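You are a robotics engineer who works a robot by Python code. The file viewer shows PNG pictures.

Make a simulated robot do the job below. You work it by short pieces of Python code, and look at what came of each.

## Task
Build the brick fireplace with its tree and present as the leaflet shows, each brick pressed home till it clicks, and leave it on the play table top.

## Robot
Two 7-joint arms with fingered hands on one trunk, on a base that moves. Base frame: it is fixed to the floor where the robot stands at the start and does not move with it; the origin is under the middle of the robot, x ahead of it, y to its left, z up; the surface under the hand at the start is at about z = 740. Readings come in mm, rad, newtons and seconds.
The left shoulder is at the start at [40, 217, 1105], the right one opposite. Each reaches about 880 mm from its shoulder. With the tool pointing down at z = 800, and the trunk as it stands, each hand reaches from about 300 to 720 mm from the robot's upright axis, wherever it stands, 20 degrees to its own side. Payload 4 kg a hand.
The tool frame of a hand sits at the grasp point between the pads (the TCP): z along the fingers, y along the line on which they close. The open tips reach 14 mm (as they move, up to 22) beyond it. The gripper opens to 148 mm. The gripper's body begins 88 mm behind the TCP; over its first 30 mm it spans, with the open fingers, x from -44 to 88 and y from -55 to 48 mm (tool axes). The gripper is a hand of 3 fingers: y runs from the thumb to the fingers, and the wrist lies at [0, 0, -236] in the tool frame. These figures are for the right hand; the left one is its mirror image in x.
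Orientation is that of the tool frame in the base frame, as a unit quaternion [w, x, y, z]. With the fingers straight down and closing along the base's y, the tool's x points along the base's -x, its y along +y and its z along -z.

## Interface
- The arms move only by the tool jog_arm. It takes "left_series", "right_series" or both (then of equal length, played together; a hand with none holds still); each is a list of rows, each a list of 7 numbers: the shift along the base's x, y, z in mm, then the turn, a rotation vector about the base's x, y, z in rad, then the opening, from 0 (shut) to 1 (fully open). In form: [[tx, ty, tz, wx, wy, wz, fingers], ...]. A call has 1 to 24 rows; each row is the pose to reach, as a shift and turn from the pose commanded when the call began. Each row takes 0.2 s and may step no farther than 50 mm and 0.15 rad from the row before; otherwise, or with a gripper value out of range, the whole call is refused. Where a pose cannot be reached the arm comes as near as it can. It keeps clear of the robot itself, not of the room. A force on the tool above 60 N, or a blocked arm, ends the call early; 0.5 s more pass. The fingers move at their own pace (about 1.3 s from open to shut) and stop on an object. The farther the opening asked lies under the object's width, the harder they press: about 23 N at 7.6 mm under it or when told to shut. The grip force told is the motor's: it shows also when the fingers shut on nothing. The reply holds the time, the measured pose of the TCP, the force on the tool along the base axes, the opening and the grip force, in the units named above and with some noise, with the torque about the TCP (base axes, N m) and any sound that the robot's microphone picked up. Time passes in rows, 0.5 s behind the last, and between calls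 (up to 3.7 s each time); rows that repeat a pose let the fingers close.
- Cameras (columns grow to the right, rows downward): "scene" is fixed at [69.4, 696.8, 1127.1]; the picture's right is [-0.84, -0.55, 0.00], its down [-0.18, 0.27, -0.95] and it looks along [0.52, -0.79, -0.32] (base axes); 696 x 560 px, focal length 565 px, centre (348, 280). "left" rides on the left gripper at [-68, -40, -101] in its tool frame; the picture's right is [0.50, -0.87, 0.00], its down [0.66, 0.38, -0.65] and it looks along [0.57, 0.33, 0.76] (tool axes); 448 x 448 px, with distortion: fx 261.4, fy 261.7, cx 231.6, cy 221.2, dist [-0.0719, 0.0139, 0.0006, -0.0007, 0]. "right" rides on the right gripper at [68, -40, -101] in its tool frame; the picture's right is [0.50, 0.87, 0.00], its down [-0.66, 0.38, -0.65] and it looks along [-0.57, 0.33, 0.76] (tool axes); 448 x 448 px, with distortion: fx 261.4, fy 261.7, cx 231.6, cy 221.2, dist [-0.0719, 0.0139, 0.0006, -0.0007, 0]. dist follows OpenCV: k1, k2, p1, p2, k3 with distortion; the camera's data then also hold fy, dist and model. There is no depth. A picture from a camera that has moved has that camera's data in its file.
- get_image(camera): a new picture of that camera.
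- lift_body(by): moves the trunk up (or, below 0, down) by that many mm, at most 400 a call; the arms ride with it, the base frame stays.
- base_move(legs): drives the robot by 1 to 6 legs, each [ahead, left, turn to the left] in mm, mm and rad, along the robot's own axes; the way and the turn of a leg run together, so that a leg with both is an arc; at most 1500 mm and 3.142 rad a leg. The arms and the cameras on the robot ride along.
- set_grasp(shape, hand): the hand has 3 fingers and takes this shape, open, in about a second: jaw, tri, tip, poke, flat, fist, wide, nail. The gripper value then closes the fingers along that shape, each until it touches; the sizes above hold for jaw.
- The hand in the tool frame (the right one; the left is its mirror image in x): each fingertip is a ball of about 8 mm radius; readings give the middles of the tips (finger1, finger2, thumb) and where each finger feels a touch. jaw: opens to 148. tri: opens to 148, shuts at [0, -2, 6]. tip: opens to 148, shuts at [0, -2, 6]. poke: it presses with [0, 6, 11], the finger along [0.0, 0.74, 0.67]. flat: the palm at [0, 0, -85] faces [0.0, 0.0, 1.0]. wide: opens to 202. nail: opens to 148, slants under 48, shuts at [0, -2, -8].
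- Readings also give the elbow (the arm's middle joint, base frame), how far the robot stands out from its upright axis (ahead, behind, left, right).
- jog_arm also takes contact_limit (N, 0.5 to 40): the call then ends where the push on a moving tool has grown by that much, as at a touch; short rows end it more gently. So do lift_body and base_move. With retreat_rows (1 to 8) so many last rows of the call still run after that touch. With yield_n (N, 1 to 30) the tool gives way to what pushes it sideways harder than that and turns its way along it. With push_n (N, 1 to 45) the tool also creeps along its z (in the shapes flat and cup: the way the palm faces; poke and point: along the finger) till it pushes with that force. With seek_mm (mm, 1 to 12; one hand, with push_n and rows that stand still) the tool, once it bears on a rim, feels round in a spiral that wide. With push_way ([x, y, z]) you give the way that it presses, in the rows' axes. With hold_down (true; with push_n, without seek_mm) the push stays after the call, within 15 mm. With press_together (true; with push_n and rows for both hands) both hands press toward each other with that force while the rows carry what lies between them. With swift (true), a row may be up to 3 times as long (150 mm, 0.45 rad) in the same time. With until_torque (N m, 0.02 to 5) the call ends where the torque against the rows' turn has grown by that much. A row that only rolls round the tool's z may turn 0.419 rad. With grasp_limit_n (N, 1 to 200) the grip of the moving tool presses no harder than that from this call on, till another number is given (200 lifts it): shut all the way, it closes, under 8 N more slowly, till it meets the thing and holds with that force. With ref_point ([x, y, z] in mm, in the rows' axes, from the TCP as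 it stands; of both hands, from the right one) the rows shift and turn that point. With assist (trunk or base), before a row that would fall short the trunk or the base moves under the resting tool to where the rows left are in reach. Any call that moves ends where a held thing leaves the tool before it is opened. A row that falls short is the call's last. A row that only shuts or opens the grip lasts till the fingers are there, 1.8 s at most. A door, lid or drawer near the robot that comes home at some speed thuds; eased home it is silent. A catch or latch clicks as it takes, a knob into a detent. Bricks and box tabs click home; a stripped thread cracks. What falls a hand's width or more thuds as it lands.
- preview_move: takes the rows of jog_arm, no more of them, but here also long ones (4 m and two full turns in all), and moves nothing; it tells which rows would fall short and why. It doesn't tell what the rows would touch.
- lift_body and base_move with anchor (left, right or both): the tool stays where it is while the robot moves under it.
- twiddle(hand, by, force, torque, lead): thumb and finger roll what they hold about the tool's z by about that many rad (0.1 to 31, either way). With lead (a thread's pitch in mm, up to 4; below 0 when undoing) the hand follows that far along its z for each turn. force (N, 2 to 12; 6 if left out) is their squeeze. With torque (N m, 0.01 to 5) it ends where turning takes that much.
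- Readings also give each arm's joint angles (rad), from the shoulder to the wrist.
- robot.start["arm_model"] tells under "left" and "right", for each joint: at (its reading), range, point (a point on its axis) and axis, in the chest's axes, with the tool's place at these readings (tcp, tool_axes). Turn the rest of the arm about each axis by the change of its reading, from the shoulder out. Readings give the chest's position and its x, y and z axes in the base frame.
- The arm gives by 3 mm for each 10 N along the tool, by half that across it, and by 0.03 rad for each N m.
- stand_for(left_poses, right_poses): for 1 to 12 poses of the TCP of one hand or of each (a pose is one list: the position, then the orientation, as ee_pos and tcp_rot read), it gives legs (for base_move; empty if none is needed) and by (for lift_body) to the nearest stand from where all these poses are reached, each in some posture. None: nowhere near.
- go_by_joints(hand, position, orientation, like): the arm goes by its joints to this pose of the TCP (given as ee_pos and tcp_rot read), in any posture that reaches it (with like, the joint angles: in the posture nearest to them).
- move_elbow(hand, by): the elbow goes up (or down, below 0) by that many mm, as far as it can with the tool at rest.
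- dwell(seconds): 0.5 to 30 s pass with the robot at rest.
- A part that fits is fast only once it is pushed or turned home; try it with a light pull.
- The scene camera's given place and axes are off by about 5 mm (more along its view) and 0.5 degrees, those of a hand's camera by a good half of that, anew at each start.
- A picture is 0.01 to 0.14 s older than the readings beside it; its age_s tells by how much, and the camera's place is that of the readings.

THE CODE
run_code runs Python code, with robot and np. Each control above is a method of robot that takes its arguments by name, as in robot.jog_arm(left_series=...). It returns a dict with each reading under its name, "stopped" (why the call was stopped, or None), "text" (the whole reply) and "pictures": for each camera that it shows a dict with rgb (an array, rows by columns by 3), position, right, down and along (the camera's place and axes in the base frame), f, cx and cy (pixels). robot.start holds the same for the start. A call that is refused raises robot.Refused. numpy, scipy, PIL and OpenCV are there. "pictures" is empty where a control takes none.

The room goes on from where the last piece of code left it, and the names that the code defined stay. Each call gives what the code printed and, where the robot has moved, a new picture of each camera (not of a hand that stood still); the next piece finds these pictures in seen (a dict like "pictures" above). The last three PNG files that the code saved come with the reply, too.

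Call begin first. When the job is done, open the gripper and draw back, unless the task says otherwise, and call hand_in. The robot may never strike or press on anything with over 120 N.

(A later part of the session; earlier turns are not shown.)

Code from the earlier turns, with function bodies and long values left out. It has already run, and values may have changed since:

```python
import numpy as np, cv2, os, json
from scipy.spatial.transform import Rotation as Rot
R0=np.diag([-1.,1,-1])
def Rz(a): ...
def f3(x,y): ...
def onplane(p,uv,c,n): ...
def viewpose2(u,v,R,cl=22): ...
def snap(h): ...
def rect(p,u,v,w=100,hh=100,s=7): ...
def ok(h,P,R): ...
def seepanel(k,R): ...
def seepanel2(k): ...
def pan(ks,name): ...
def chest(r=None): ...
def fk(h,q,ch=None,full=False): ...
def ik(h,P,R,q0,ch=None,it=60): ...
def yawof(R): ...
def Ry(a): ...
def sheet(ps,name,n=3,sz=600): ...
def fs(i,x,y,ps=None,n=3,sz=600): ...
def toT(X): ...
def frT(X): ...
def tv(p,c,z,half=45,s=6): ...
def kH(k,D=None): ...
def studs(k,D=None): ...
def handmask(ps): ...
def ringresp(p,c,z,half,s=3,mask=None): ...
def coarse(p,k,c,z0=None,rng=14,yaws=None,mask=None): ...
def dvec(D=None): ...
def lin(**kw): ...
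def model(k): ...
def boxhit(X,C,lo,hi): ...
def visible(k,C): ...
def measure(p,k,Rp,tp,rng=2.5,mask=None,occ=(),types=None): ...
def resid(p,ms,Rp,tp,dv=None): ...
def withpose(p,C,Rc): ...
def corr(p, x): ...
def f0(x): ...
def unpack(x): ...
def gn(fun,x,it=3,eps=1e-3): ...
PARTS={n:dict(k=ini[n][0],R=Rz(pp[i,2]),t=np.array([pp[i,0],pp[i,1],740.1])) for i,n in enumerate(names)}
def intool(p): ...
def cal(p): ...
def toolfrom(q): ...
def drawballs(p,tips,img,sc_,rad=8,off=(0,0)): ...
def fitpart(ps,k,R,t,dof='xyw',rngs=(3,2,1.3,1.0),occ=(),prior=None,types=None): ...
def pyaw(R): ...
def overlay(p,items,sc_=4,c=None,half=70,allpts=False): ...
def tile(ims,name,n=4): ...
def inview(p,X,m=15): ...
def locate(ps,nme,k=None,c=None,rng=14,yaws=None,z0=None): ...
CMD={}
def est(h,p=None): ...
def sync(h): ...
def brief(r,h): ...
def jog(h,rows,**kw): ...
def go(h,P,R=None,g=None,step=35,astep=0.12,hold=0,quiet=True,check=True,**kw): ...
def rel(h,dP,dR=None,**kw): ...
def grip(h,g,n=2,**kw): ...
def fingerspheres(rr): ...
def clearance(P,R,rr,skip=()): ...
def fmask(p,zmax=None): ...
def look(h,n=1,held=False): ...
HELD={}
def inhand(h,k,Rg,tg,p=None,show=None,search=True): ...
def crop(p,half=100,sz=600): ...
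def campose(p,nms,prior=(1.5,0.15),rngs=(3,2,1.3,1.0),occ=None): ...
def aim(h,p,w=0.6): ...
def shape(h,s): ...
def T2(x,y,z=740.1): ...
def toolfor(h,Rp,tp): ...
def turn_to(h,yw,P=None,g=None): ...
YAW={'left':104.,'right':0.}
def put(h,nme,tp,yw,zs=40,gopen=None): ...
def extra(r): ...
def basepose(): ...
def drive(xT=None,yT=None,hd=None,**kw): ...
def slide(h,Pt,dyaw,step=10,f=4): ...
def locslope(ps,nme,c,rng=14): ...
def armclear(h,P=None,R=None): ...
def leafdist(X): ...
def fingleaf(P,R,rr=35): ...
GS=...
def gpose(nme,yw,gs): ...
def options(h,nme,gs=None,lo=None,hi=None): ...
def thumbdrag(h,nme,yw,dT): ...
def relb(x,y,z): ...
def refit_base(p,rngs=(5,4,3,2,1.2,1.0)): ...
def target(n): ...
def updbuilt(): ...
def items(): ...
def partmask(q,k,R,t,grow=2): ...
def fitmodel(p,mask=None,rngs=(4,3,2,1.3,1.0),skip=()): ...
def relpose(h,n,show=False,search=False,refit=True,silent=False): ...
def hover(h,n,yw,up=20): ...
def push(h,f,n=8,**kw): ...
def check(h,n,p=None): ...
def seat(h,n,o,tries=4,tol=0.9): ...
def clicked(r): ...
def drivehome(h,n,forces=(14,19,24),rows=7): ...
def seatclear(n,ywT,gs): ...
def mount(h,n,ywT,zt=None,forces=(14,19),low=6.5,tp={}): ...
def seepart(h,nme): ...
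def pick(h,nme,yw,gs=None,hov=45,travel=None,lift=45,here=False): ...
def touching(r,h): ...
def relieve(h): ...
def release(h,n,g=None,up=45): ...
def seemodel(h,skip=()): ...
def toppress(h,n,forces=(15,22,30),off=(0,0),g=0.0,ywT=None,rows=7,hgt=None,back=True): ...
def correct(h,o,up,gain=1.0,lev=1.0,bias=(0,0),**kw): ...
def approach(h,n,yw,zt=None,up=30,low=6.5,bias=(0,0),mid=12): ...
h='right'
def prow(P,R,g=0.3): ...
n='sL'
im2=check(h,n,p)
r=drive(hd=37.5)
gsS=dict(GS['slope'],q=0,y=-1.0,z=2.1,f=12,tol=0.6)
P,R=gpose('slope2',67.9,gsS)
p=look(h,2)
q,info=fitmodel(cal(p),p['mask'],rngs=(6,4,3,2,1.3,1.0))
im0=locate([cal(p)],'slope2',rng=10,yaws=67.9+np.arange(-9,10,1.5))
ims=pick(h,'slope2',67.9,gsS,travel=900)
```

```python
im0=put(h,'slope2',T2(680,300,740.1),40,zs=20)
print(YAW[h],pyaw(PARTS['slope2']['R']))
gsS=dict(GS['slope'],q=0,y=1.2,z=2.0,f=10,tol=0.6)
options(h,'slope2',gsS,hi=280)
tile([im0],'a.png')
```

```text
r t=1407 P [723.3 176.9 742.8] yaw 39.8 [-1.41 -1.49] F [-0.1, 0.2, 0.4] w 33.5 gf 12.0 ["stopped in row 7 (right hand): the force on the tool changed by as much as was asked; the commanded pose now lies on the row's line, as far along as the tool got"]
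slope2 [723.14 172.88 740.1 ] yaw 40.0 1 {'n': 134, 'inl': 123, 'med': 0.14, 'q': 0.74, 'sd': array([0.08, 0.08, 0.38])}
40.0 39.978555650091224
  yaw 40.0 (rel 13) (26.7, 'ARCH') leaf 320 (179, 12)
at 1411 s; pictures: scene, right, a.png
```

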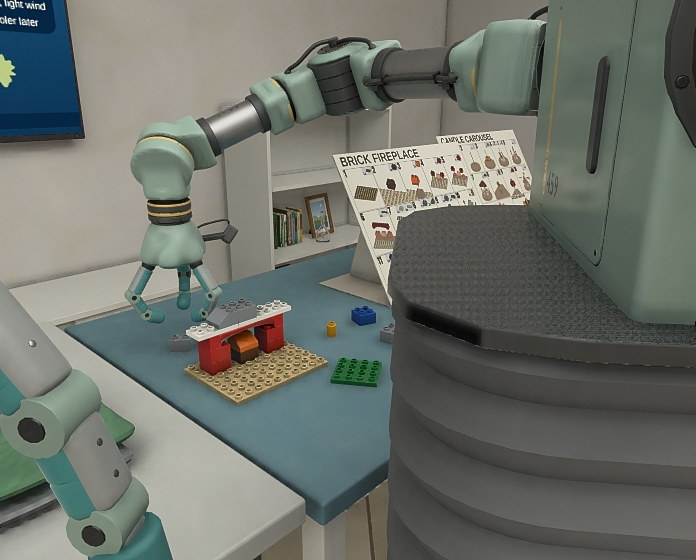

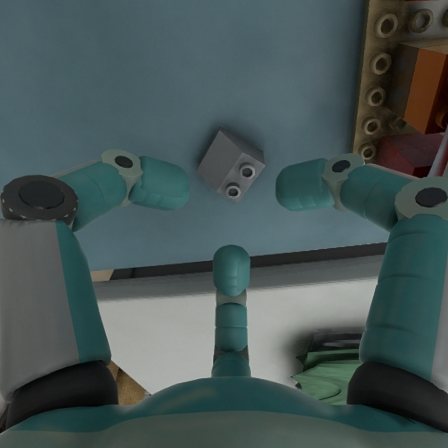

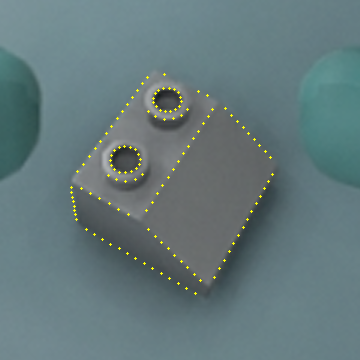

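```python
aim(h,seepart(h,'slope2'),0.8); P,R=gpose('slope2',40,gsS)
go(h,P+[0,0,20],R,step=10,hold=3,contact_limit=4)
ims=pick(h,'slope2',40,gsS,here=True)
tile([cv2.resize(i,(600,600)) for i in ims],'a.png',2)
```

```text
at grasp [-0.09  1.32 -0.67]
  at grasp [-0.13 -0.32  0.12]
slope2 w 32.3 gf 10.2 [[22.7, 12.1, -9.5], [-21.6, 12.5, -9.1], [0.0, -20.4, -8.9]] [[16.9, 13.0, -3.1], [-16.0, 13.3, -4.0], [-0.2, -15.2, -3.1]]
in hand slope t [0.19 0.99 1.61] yaw 0.0 tilt [2.1 0.1] {'n': 116, 'inl': 100, 'med': 0.17, 'q': 0.69, 'sd': array([0.29, 0.2 , 0.38, 0.7 , 0.44, 0.49])}
at 1422 s; pictures: scene, right, a.png
```

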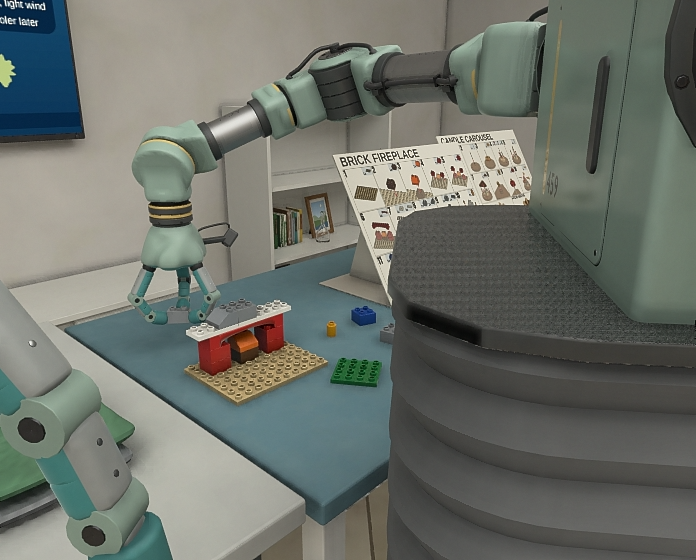

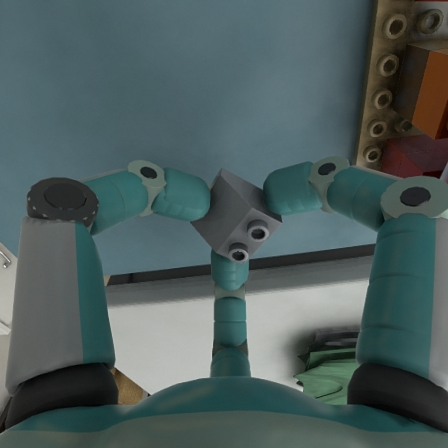

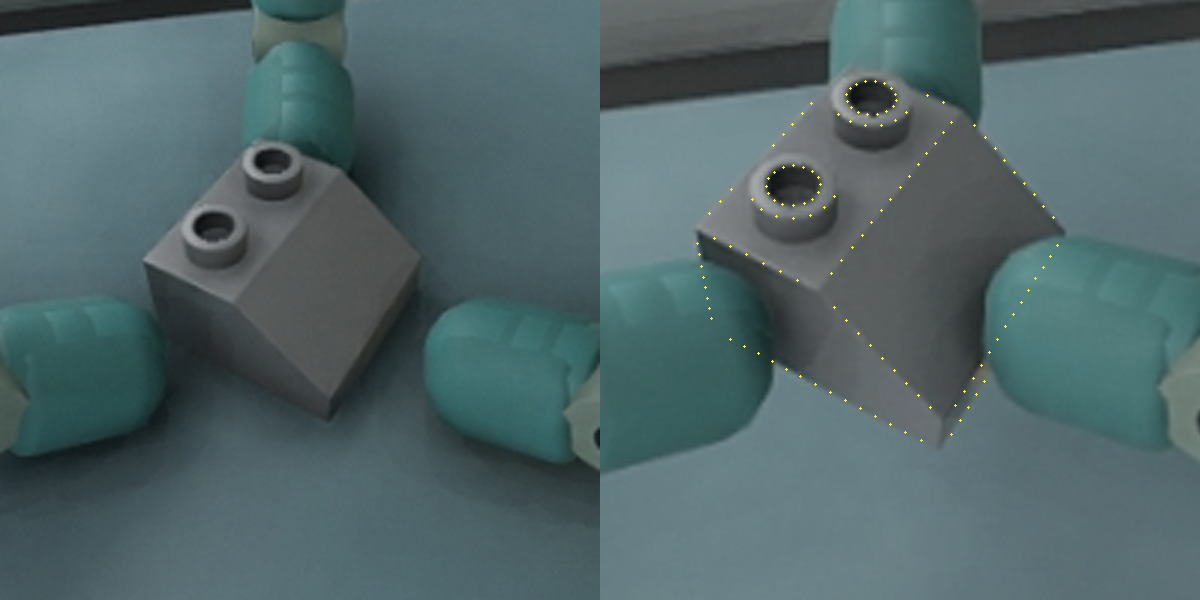

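```python
p=look(h,4,True); qt=intool(p); k,Rh,th=HELD[h]
def show(R,t,i,lab):
    Rw=R0@R; yw=pyaw(Rw); tl=np.degrees(Rot.from_matrix(Rw@Rz(-yw)).as_rotvec())[:2]; print(lab,t,'yaw %.1f'%yw,tl,i)
res=[]
for lab,types in (('all',None),('no ridge',(0,1,2,3,4)),('studs+low',(0,1,3,4)),('studs',(0,1))):
    R_,t_,i_=fitpart([qt],k,Rh,th,'all',rngs=(3,2.5,2,1.5,1.2,1.0),prior=[3,3,1.5,4,4,6],types=types); show(R_,t_,i_,lab)
Rl=R0.T@Rz(pyaw(R0@Rh))
R_,t_,i_=fitpart([qt],k,Rl,th,'all',rngs=(3,2.5,2,1.5,1.2,1.0),prior=[3,3,1.5,0.05,0.05,6]); show(R_,t_,i_,'level')
tile([overlay(qt,[(k,Rh,th)],6,c=(235,210),half=60),overlay(qt,[(k,R_,t_)],6,c=(235,210),half=60)],'a.png',2)
```

```text
all [0.22 1.   1.56] yaw 0.1 [2.22 0.08] {'n': 117, 'inl': 99, 'med': 0.16, 'q': 0.68, 'sd': array([0.28, 0.19, 0.37, 0.69, 0.43, 0.48])}
no ridge [0.22 1.02 1.55] yaw 0.1 [2.24 0.07] {'n': 102, 'inl': 85, 'med': 0.18, 'q': 0.72, 'sd': array([0.28, 0.2 , 0.37, 0.74, 0.44, 0.52])}
studs+low [0.12 1.64 1.68] yaw -0.2 [ 3.66 -0.15] {'n': 56, 'inl': 55, 'med': 0.1, 'q': 0.85, 'sd': array([0.47, 0.47, 0.75, 1.93, 0.67, 0.78])}
studs [0.51 1.75 1.45] yaw -0.1 [4.31 0.19] {'n': 45, 'inl': 45, 'med': 0.11, 'q': 0.94, 'sd': array([0.94, 0.7 , 1.16, 2.35, 1.25, 0.96])}
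level [0.12 0.31 1.62] yaw -0.9 [0. 0.] {'n': 117, 'inl': 84, 'med': 0.25, 'q': 0.56, 'sd': array([0.29, 0.22, 0.39, 0.05, 0.05, 0.36])}
at 1422 s; pictures: a.png
```

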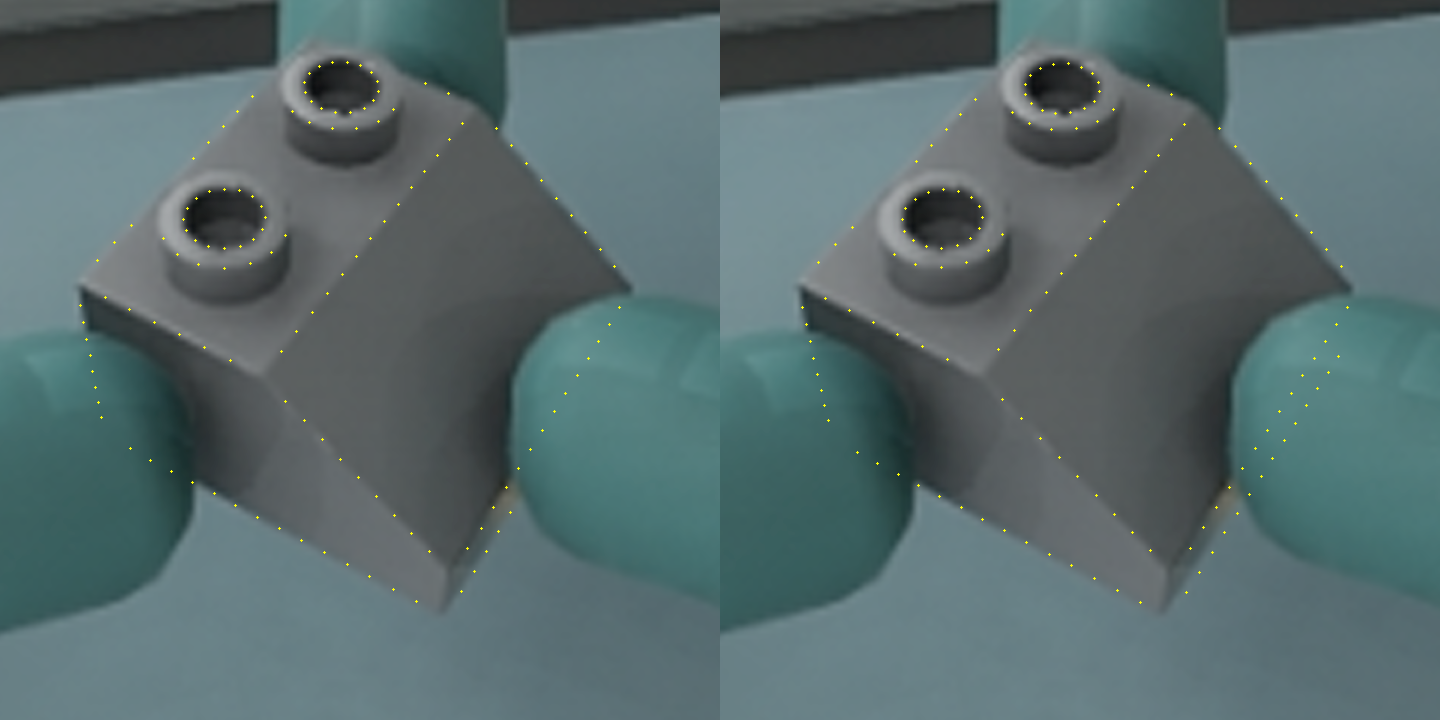

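```python
n='sR'
o=approach(h,n,pyaw(PARTS['base']['R'])+90,zt=890,up=34,mid=25,low=24,bias=(3,0))
ims=[o['im']]
r=correct(h,o,6.5,gain=0.7,step=2.5,bias=(2.0,0),contact_limit=2.5); o=relpose(h,n,True); ims.append(o['im'])
tile(ims,'a.png',2)
```

```text
sR off [-0.21  0.39 34.48] yaw -0.1 tilt [0.61 0.95] | hand [0.38 1.45 1.69] q 0.66 | model q 0.92 1017 moved [-0.22 -1.83 -0.06]
  sR off [ 2.3   0.4  23.09] yaw 0.1 tilt [0.26 0.03] | hand [0.4  1.56 1.67] q 0.68 | model q 0.9 993 moved [-1.42  0.79 -0.  ]
  sR off [ 3.11  0.07 25.18] yaw -0.1 tilt [-0.41  0.51] | hand [0.5  1.6  1.74] q 0.68 | model q 0.91 993 moved [0.07 0.28 0.19]
  sR off [3.13 0.07 5.9 ] yaw 0.1 tilt [ 0.07 -0.15] | hand [0.51 1.56 1.74] q 0.66 | model q 0.94 925 moved [-0.9   0.85 -0.09]
at 1433 s; pictures: scene, right, a.png
```

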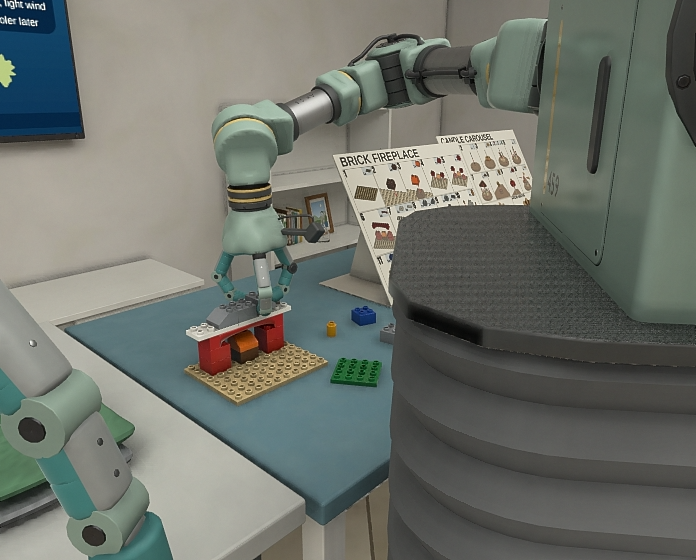

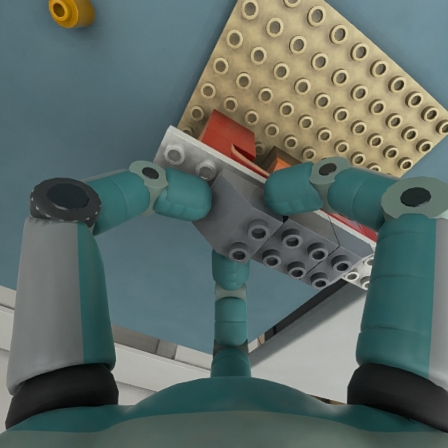

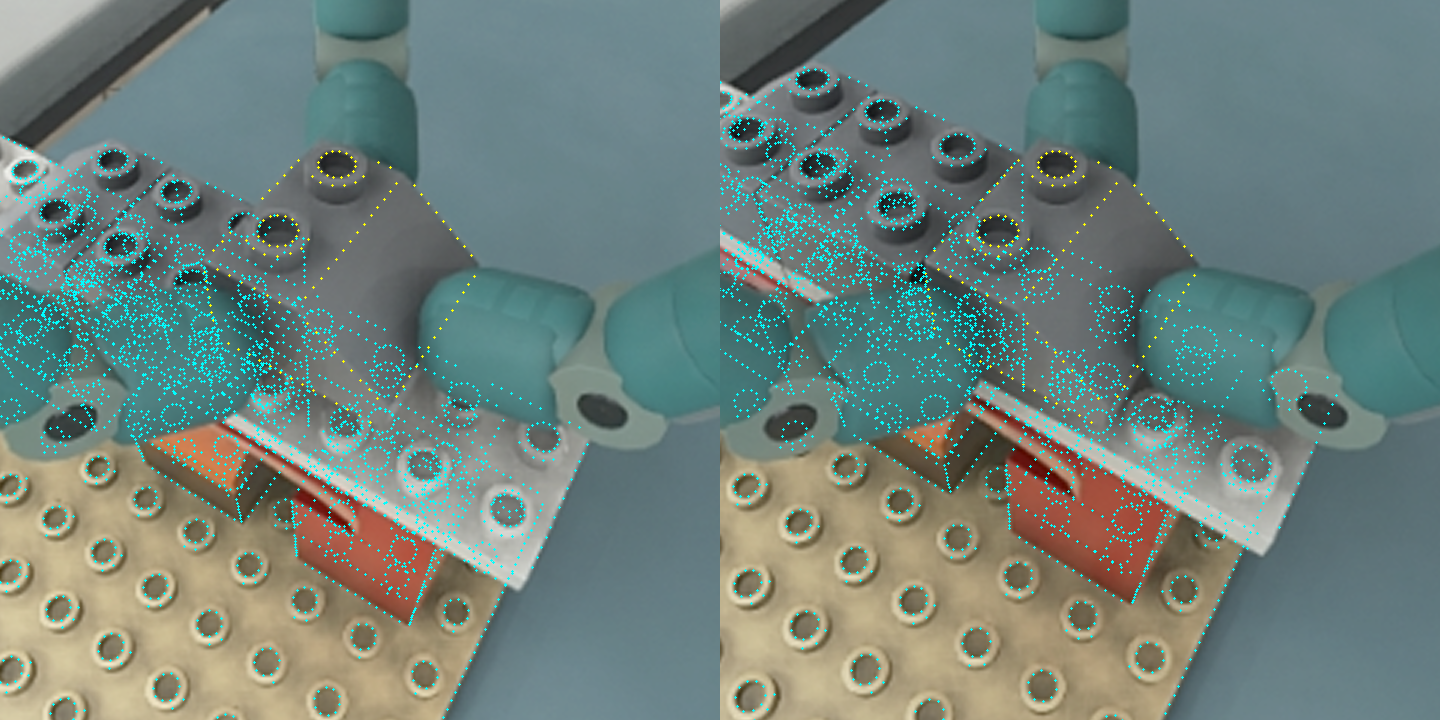

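```python
r=correct(h,o,5.3,gain=1.0,step=0.8,bias=(-0.2,0),contact_limit=2); o=relpose(h,n,True); ims=[o['im']]
if o['ok']:
    r=correct(h,o,-1,gain=0.7,step=0.6,contact_limit=2.5); o=relpose(h,n,True); ims.append(o['im'])
print(r.get(h+'_touch'))
tile(ims,'a.png',2)
```

```text
sR off [ 0.14 -0.15  5.44] yaw -0.1 tilt [0.25 0.14] | hand [0.4  1.76 1.76] q 0.68 | model q 0.93 926 moved [ 0.94 -0.83 -0.04]
r t=1436 P [604.8 124.6 817.3] yaw -10.5 [-3.6   0.91] F [-0.4, 1.3, -0.4] w 31.7 gf 9.5 ["stopped in row 8 (right hand): the force on the tool changed by as much as was asked; the commanded pose now lies on the row's line, as far along as the tool got"]
  sR off [-0.05  0.23  3.14] yaw -0.4 tilt [0.19 0.09] | hand [0.23 2.03 1.82] q 0.68 | model q 0.93 912 moved [ 0.06 -0.69  0.13]
[[16.1, 13.9, -2.5], [-16.4, 13.3, -1.8], [0.4, -13.1, -3.4]]
at 1437 s; pictures: scene, a.png
```

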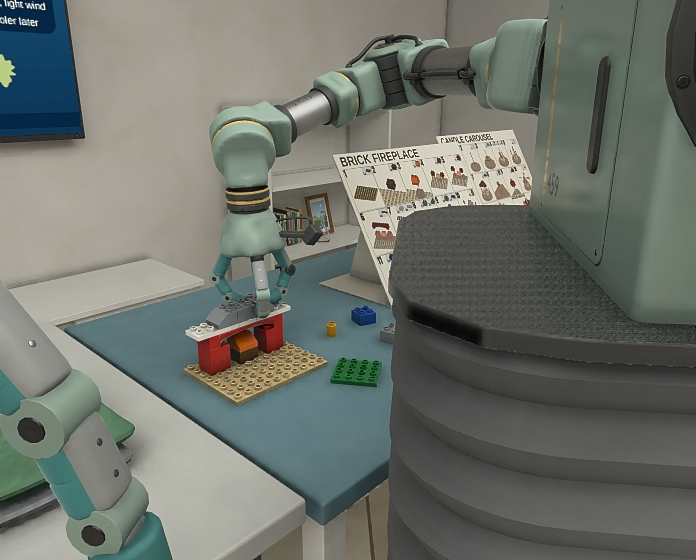

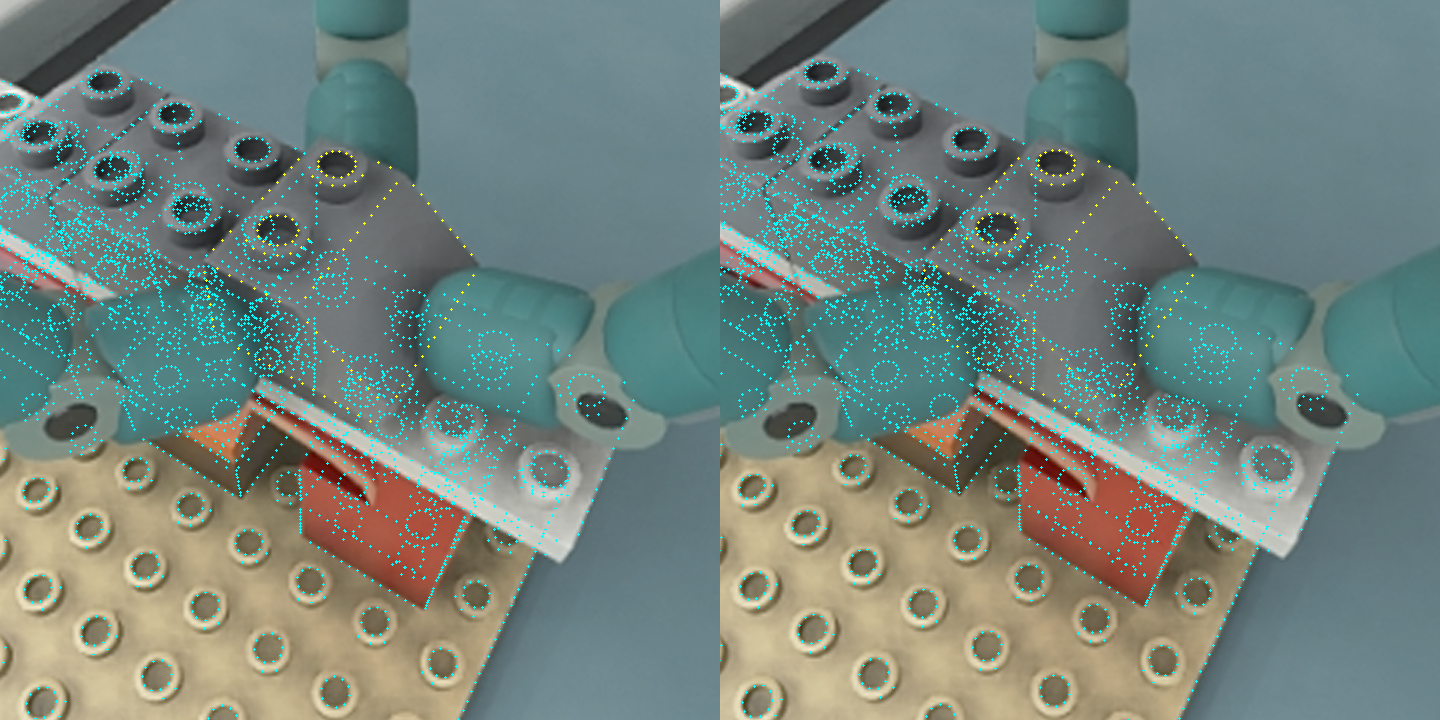

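```python
release(h,n,0.33)
im0=check(h,n)
done,im=toppress(h,n,off=(-3.5,0),forces=(12,18,24),hgt=25.5); grip(h,0.45,3)
im2=check(h,n); tile([im0,im,im2],'a.png',3)
```

```text
check sR [-0.49  1.44  1.38] yaw -0.1 tilt [ 0.6  -0.02] q 0.8 [0.54 0.22 1.   1.01 0.95 0.72] model q 0.85 moved [-0.97  0.32 -0.09]
r t=1456 P [604.3 130.4 852.6] yaw -10.3 [0.25 0.21] F [1.3, 0.1, 0.5] w 0.0 gf 8.2 ["stopped in row 10 (right hand): the force on the tool changed by as much as was asked; the commanded pose now lies on the row's line, as far along as the tool got"]
r t=1457 P [603.5 129.7 849.1] yaw -10.4 [ 0.46 -0.04] F [-0.68, 1.57, 8.6] w 0.0 gf 7.9 []
    None [0.04, 0.06, -0.02]
r t=1459 P [604.1 130.8 847.7] yaw -10.4 [ 0.46 -0.04] F [-1.33, 0.48, 15.96] w 0.0 gf 8.2 ['heard: click']
    [[2.0, 0.8, 10.2], None, None] [0.03, 0.08, 0.02]
CLICKED sR
  check sR [-0.44  1.01 -1.4 ] yaw 0.2 tilt [0.81 0.33] q 0.83 [0.59 0.23 1.22 1.07 0.94 0.76] model q 0.88 moved [ 0.57 -0.6   0.04]
at 1463 s; pictures: scene, right, a.png
```

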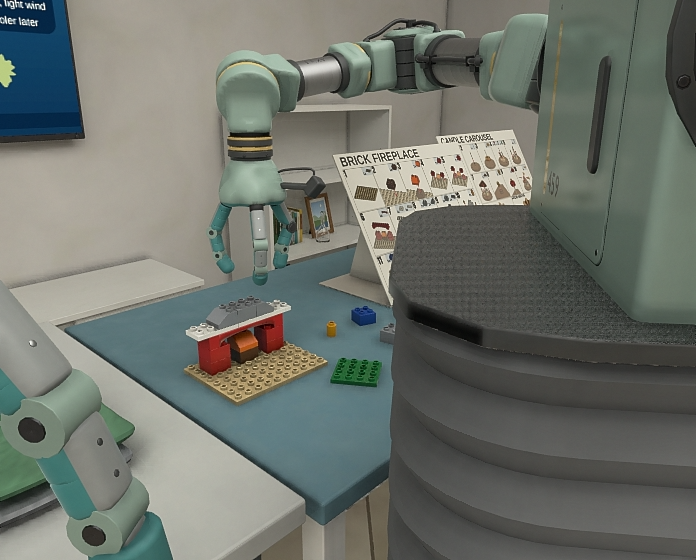

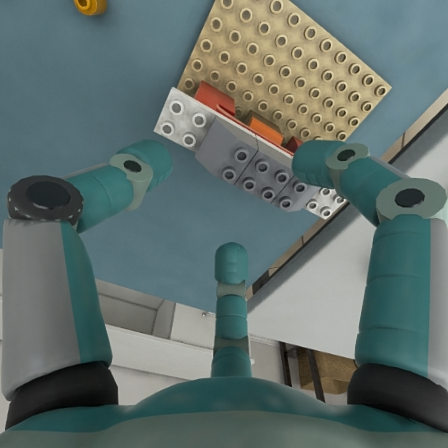

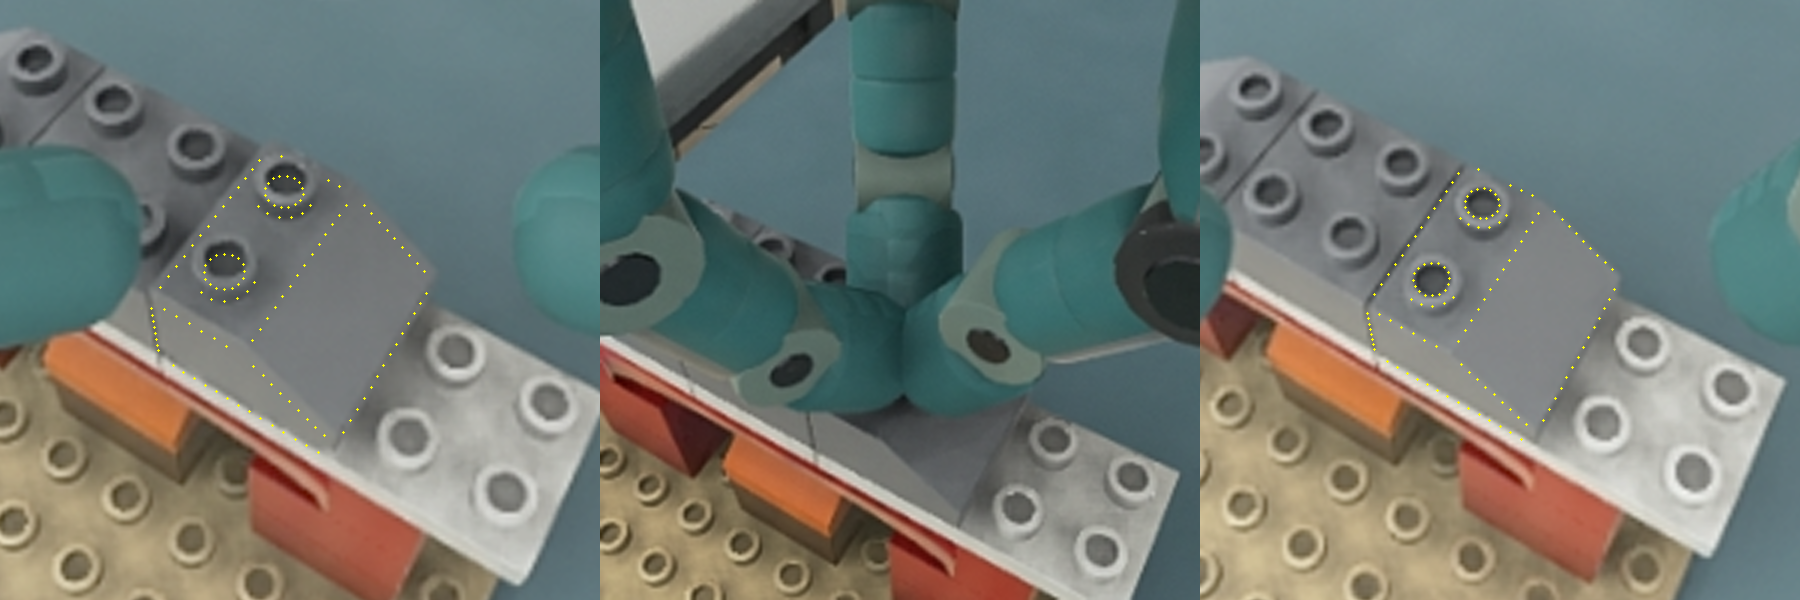

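```python
go(h,[*CMD[h][0][:2],930],step=20,g=0.8)
r=drive(hd=20)
ps=[]
turn_to(h,20,T2(430,110,900)); rel(h,[0,0,0],hold=2); ps.append(cal(look(h,2)))
turn_to(h,20,T2(460,-30,900)); rel(h,[0,0,0],hold=2); ps.append(cal(look(h,2)))
ims=[]
for nm in ['gray24','gray22','blue','green','brown','y1','y2','green44']:
    k=PARTS[nm]['k']; py=pyaw(PARTS[nm]['R'])
    im=locate(ps,nm,rng=7,yaws=[0] if k=='round' else py+np.arange(-6,7,1.5))
    if im is not None: ims.append(im); print('   T',toT(PARTS[nm]['t']))
tile(ims,'a.png',4); tile([cv2.resize(p['rgb'][::-1,::-1],(800,800)) for p in ps],'b.png',2)
```

```text
base at T 1 266 20.0 None []
gray24 [448.57 -33.89 740.1 ] yaw 1.1 2 {'n': 537, 'inl': 470, 'med': 0.17, 'q': 0.82, 'sd': array([0.06, 0.05, 0.14])}
   T [447.4   46.86 740.1 ]
gray22 not in view
blue [544.29 -72.55 740.1 ] yaw 61.1 2 {'n': 352, 'inl': 297, 'med': 0.24, 'q': 0.74, 'sd': array([0.09, 0.08, 0.37])}
   T [548.49  25.94 740.1 ]
green [ 494.87 -136.65  740.1 ] yaw 72.4 1 {'n': 193, 'inl': 180, 'med': 0.11, 'q': 0.77, 'sd': array([0.1 , 0.09, 0.47])}
   T [511.33 -45.97 740.1 ]
brown not in view
y1 [364.04  69.02 740.1 ] yaw 0.0 1 {'n': 64, 'inl': 64, 'med': 0.15, 'q': 0.92, 'sd': array([0.14, 0.14])}
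   T [345.84 133.   740.1 ]
y2 [556.57   6.64 740.1 ] yaw 0.0 2 {'n': 122, 'inl': 97, 'med': 0.22, 'q': 0.74, 'sd': array([0.18, 0.16])}
   T [546.42 106.05 740.1 ]
green44 [450.27  95.98 740.1 ] yaw 23.7 2 {'n': 1034, 'inl': 834, 'med': 0.2, 'q': 0.72, 'sd': array([0.06, 0.06, 0.13])}
   T [425.85 174.95 740.1 ]
at 1471 s; pictures: scene, right, left, a.png, b.png
```

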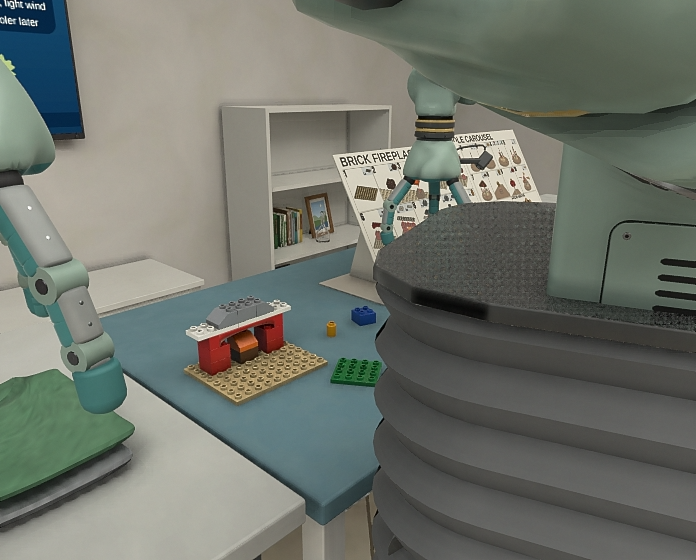

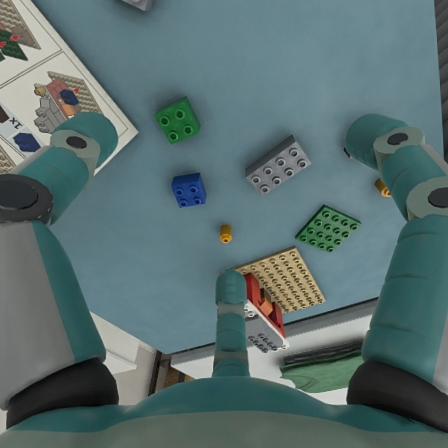

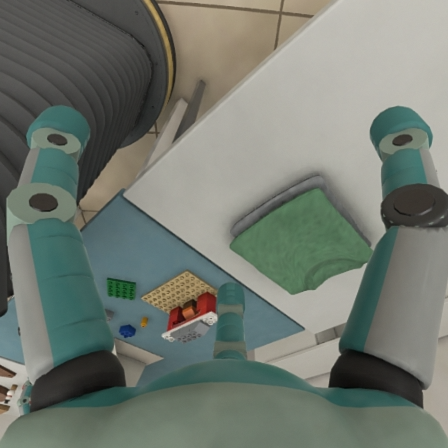

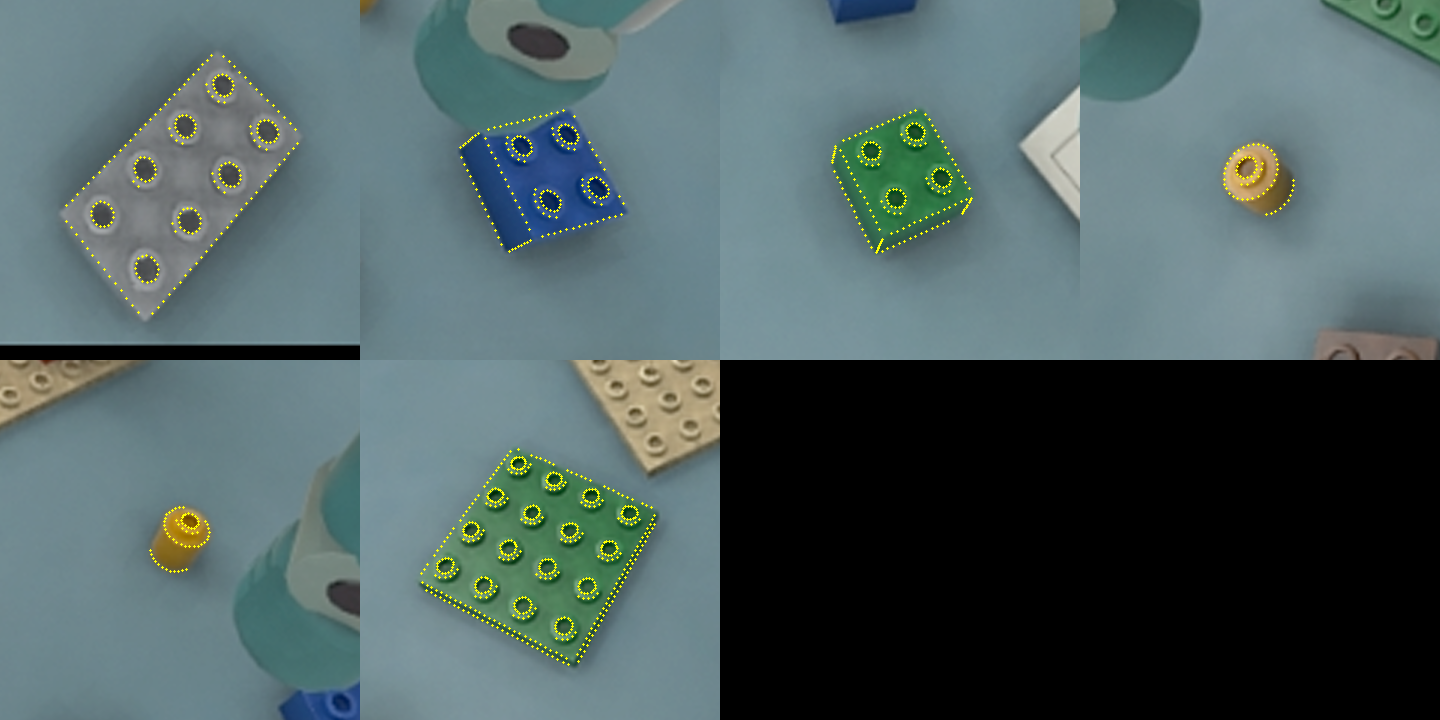

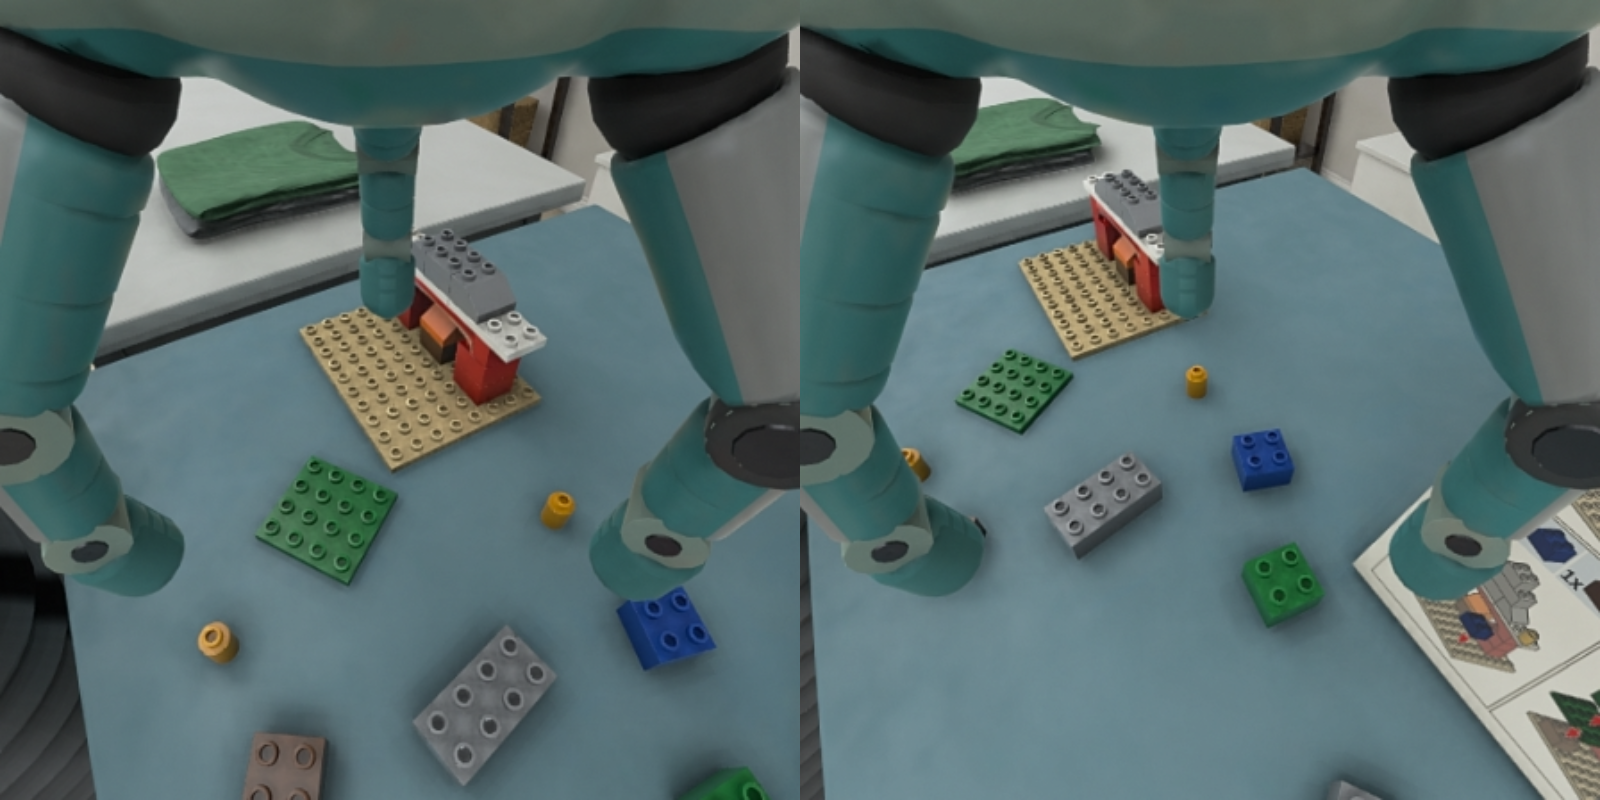

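```python
options(h,'gray24',hi=280)
for y in (0,180): print(y,seatclear('g24',y,GS['b24']))
print('gray22'); options(h,'gray22',hi=280)
```

```text
yaw 91.1 (rel 81) (26.8, 'blue') leaf 114 (90, 4)
  yaw 271.1 (rel 261) (20.8, 'brown') leaf 105 (159, 0)
0 [(5.6, 'gM'), (6.1, 'sR')]
180 [(5.6, 'gM'), (6.1, 'sL')]
gray22
  yaw 26.0 (rel 16) (39.3, 'green') leaf 50 (100, 0)
  yaw 116.0 (rel 106) (53.9, 'green') leaf 42 (52, 4)
  yaw 206.0 (rel 196) (60.8, 'green') leaf 33 (91, 4)
at 1471 s; pictures: none, as the robot has not moved
```

```python
ims=pick(h,'gray24',91.1,dict(y=15),travel=870)
tile([cv2.resize(i,(600,600)) for i in ims],'a.png',2)
```

```text
at grasp [ 1.46  0.26 -0.05]
gray24 w 29.0 gf 22.8 [[20.7, 12.2, 5.6], [-20.1, 10.8, 6.1], [0.0, -17.2, 4.0]] [[17.4, 11.5, 5.8], [-15.3, 10.9, 5.4], [0.1, -13.1, 3.9]]
in hand b24 t [ 0.93 17.92 20.41] yaw -90.8 tilt [-2.28  0.32] {'n': 242, 'inl': 233, 'med': 0.11, 'q': 0.87, 'sd': array([0.18, 0.15, 0.26, 0.28, 0.33, 0.19])}
at 1484 s; pictures: scene, right, a.png
```

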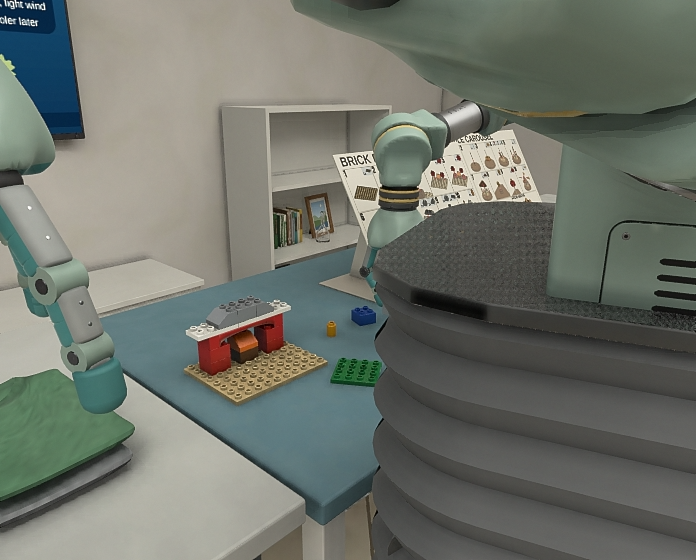

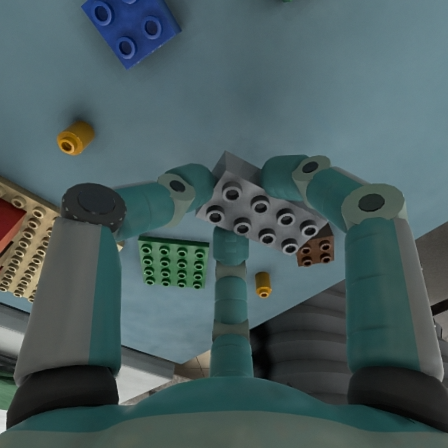

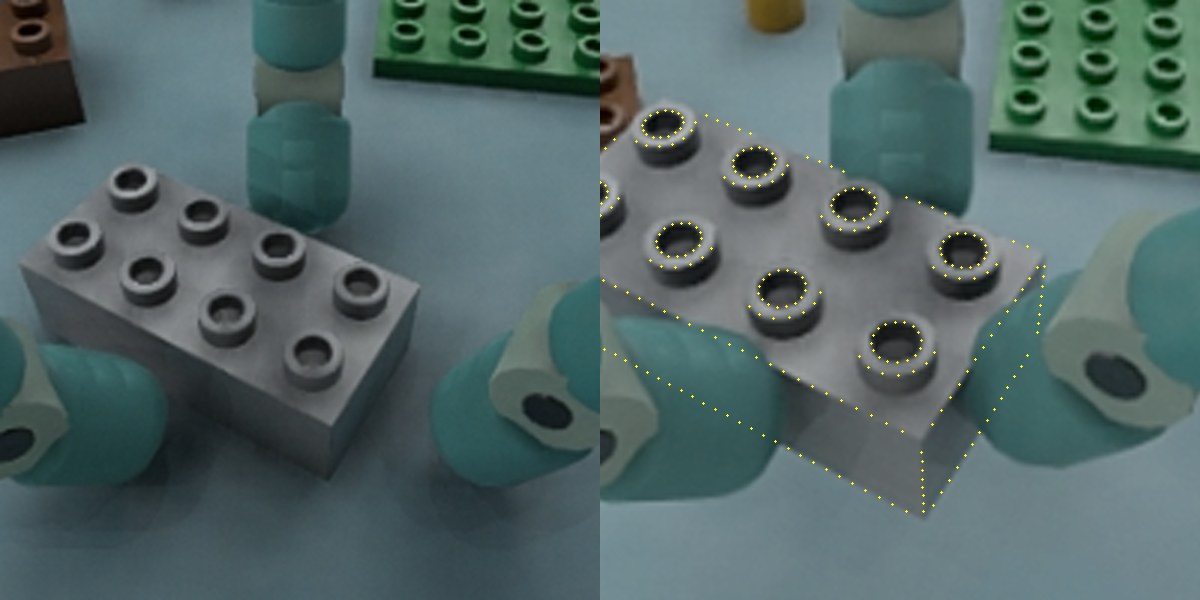

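```python
n='g24'
o=approach(h,n,pyaw(PARTS['base']['R'])+90,zt=910); o=seat(h,n,o); ims=[]
if np.hypot(*o['e'][:2])<0.9:
    r=push(h,9,6); o=relpose(h,n,True); ims.append(o['im'])
    if not clicked(r) and abs(o['tilt']).max()<2.0:
        r=push(h,15,7); o=relpose(h,n,True); ims.append(o['im'])
else: o=relpose(h,n,True); ims.append(o['im'])
tile(ims,'a.png',2)
```

```text
g24 off [ 0.59  2.02 31.53] yaw 0.0 tilt [0.09 1.15] | hand [ 1.05 18.12 20.22] q 0.85 | model q 0.95 953 moved [-1.1   0.57  0.09]
  g24 off [-0.16 -0.64 11.68] yaw -0.3 tilt [-0.1 -0.2] | hand [ 0.96 18.21 20.13] q 0.84 | model q 0.95 918 moved [0.06 0.1  0.03]
  g24 off [-1.24 -0.04  6.35] yaw 0.2 tilt [0.07 0.29] | hand [ 0.97 18.22 20.14] q 0.86 | model q 0.93 900 moved [-1.23  0.8  -0.06]
r t=1496 P [608.5 138.8 854.9] yaw -9.4 [ 1.23 -0.45] F [-0.5, 0.4, -0.1] w 28.1 gf 23.0 ["stopped in row 8 (right hand): the force on the tool changed by as much as was asked; the commanded pose now lies on the row's line, as far along as the tool got"]
  g24 off [-0.61  0.6   4.34] yaw -0.0 tilt [-0.05  0.47] | hand [ 0.9  18.41 20.15] q 0.86 | model q 0.94 898 moved [ 0.28 -0.29  0.05]
r t=1497 P [608.  140.7 852.6] yaw -9.3 [ 1.32 -0.68] F [-0.5, -1.69, 6.83] w 28.2 gf 22.9 []
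    [[15.9, 11.8, 5.1], [-15.2, 10.8, 6.5], [0.0, -12.5, 5.0]] [0.04, 0.0, 0.0]
  g24 off [-0.25  0.14  3.29] yaw 0.1 tilt [0.12 0.96] | hand [ 0.81 18.32 19.6 ] q 0.85 | model q 0.94 885 moved [ 0.87 -0.57 -0.06]
r t=1499 P [608.8 139.8 850.7] yaw -9.3 [ 1.55 -0.7 ] F [-1.67, -3.13, 13.04] w 28.8 gf 23.0 []
    [[15.8, 11.8, 5.1], [-14.5, 10.7, 5.4], [-0.1, -14.0, 5.1]] [0.05, -0.02, 0.03]
  g24 off [-0.31  0.22  2.76] yaw 0.1 tilt [-0.14  1.88] | hand [ 0.84 18.3  18.86] q 0.85 | model q 0.94 884 moved [0.33 0.24 0.  ]
at 1499 s; pictures: scene, right, a.png
```

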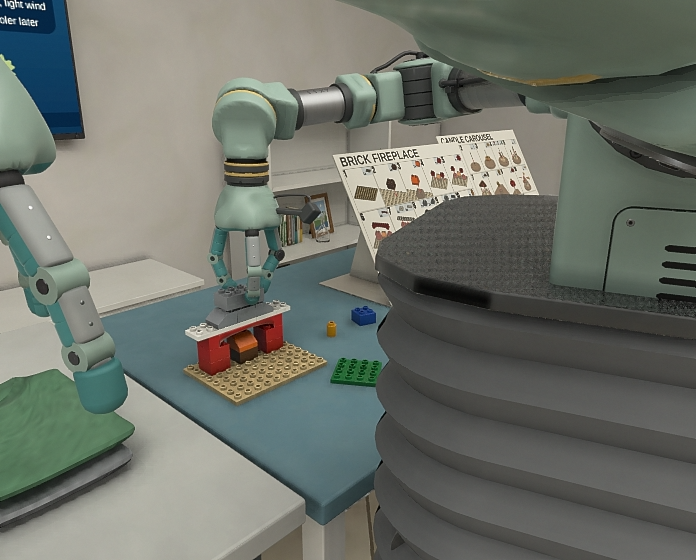

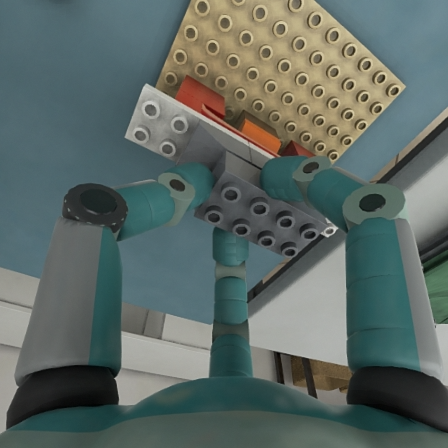

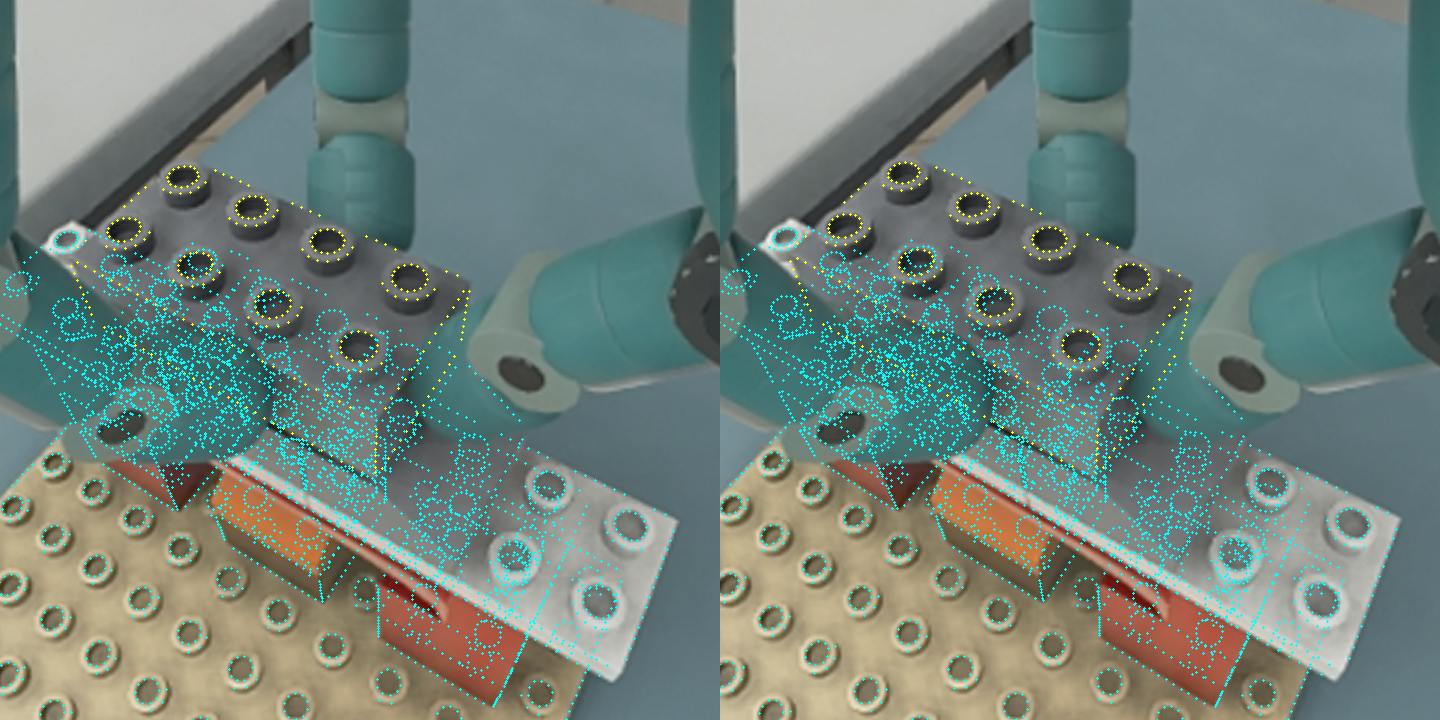

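```python
release(h,n)
im0=check(h,n)
done,im=toppress(h,n,off=(-2,0),forces=(15,22,30,36),hgt=25); grip(h,0.45,3)
im2=check(h,n); tile([im0,im,im2],'a.png',3)
```

```text
check g24 [-0.62  0.6   1.99] yaw 0.2 tilt [0.07 2.11] q 0.84 [0.39 0.22 0.69 0.63 0.76 0.3 ] model q 0.83 moved [-0.4   0.09 -0.31]
r t=1518 P [609.6 158.2 871.9] yaw -9.3 [-0.24 -0.1 ] F [-0.7, -1.3, 0.9] w 0.1 gf 8.4 ["stopped in row 10 (right hand): the force on the tool changed by as much as was asked; the commanded pose now lies on the row's line, as far along as the tool got"]
r t=1519 P [609.5 158.5 871.4] yaw -9.4 [-0.36 -0.2 ] F [-0.67, -2.36, 12.44] w 0.1 gf 8.3 []
    None [-0.1, 0.04, 0.02]
r t=1521 P [610.7 159.  867.3] yaw -9.4 [-0.36 -0.2 ] F [-2.05, -3.38, 19.31] w 0.1 gf 8.4 []
    [None, None, [0.5, -5.6, 11.2]] [-0.16, 0.07, 0.0]
r t=1522 P [610.7 159.2 866.8] yaw -9.5 [-0.38 -0.43] F [-3.1, -5.08, 28.1] w 0.1 gf 7.9 ['heard: click']
    [None, None, [1.2, -5.0, 11.0]] [-0.16, 0.11, 0.02]
CLICKED g24
  check g24 [-0.23  0.3  -0.2 ] yaw 0.1 tilt [0.08 0.32] q 0.75 [0.25 0.1  0.45 0.56 0.6  0.27] model q 0.78 moved [-1.42  0.82  0.11]
at 1526 s; pictures: scene, right, a.png
```

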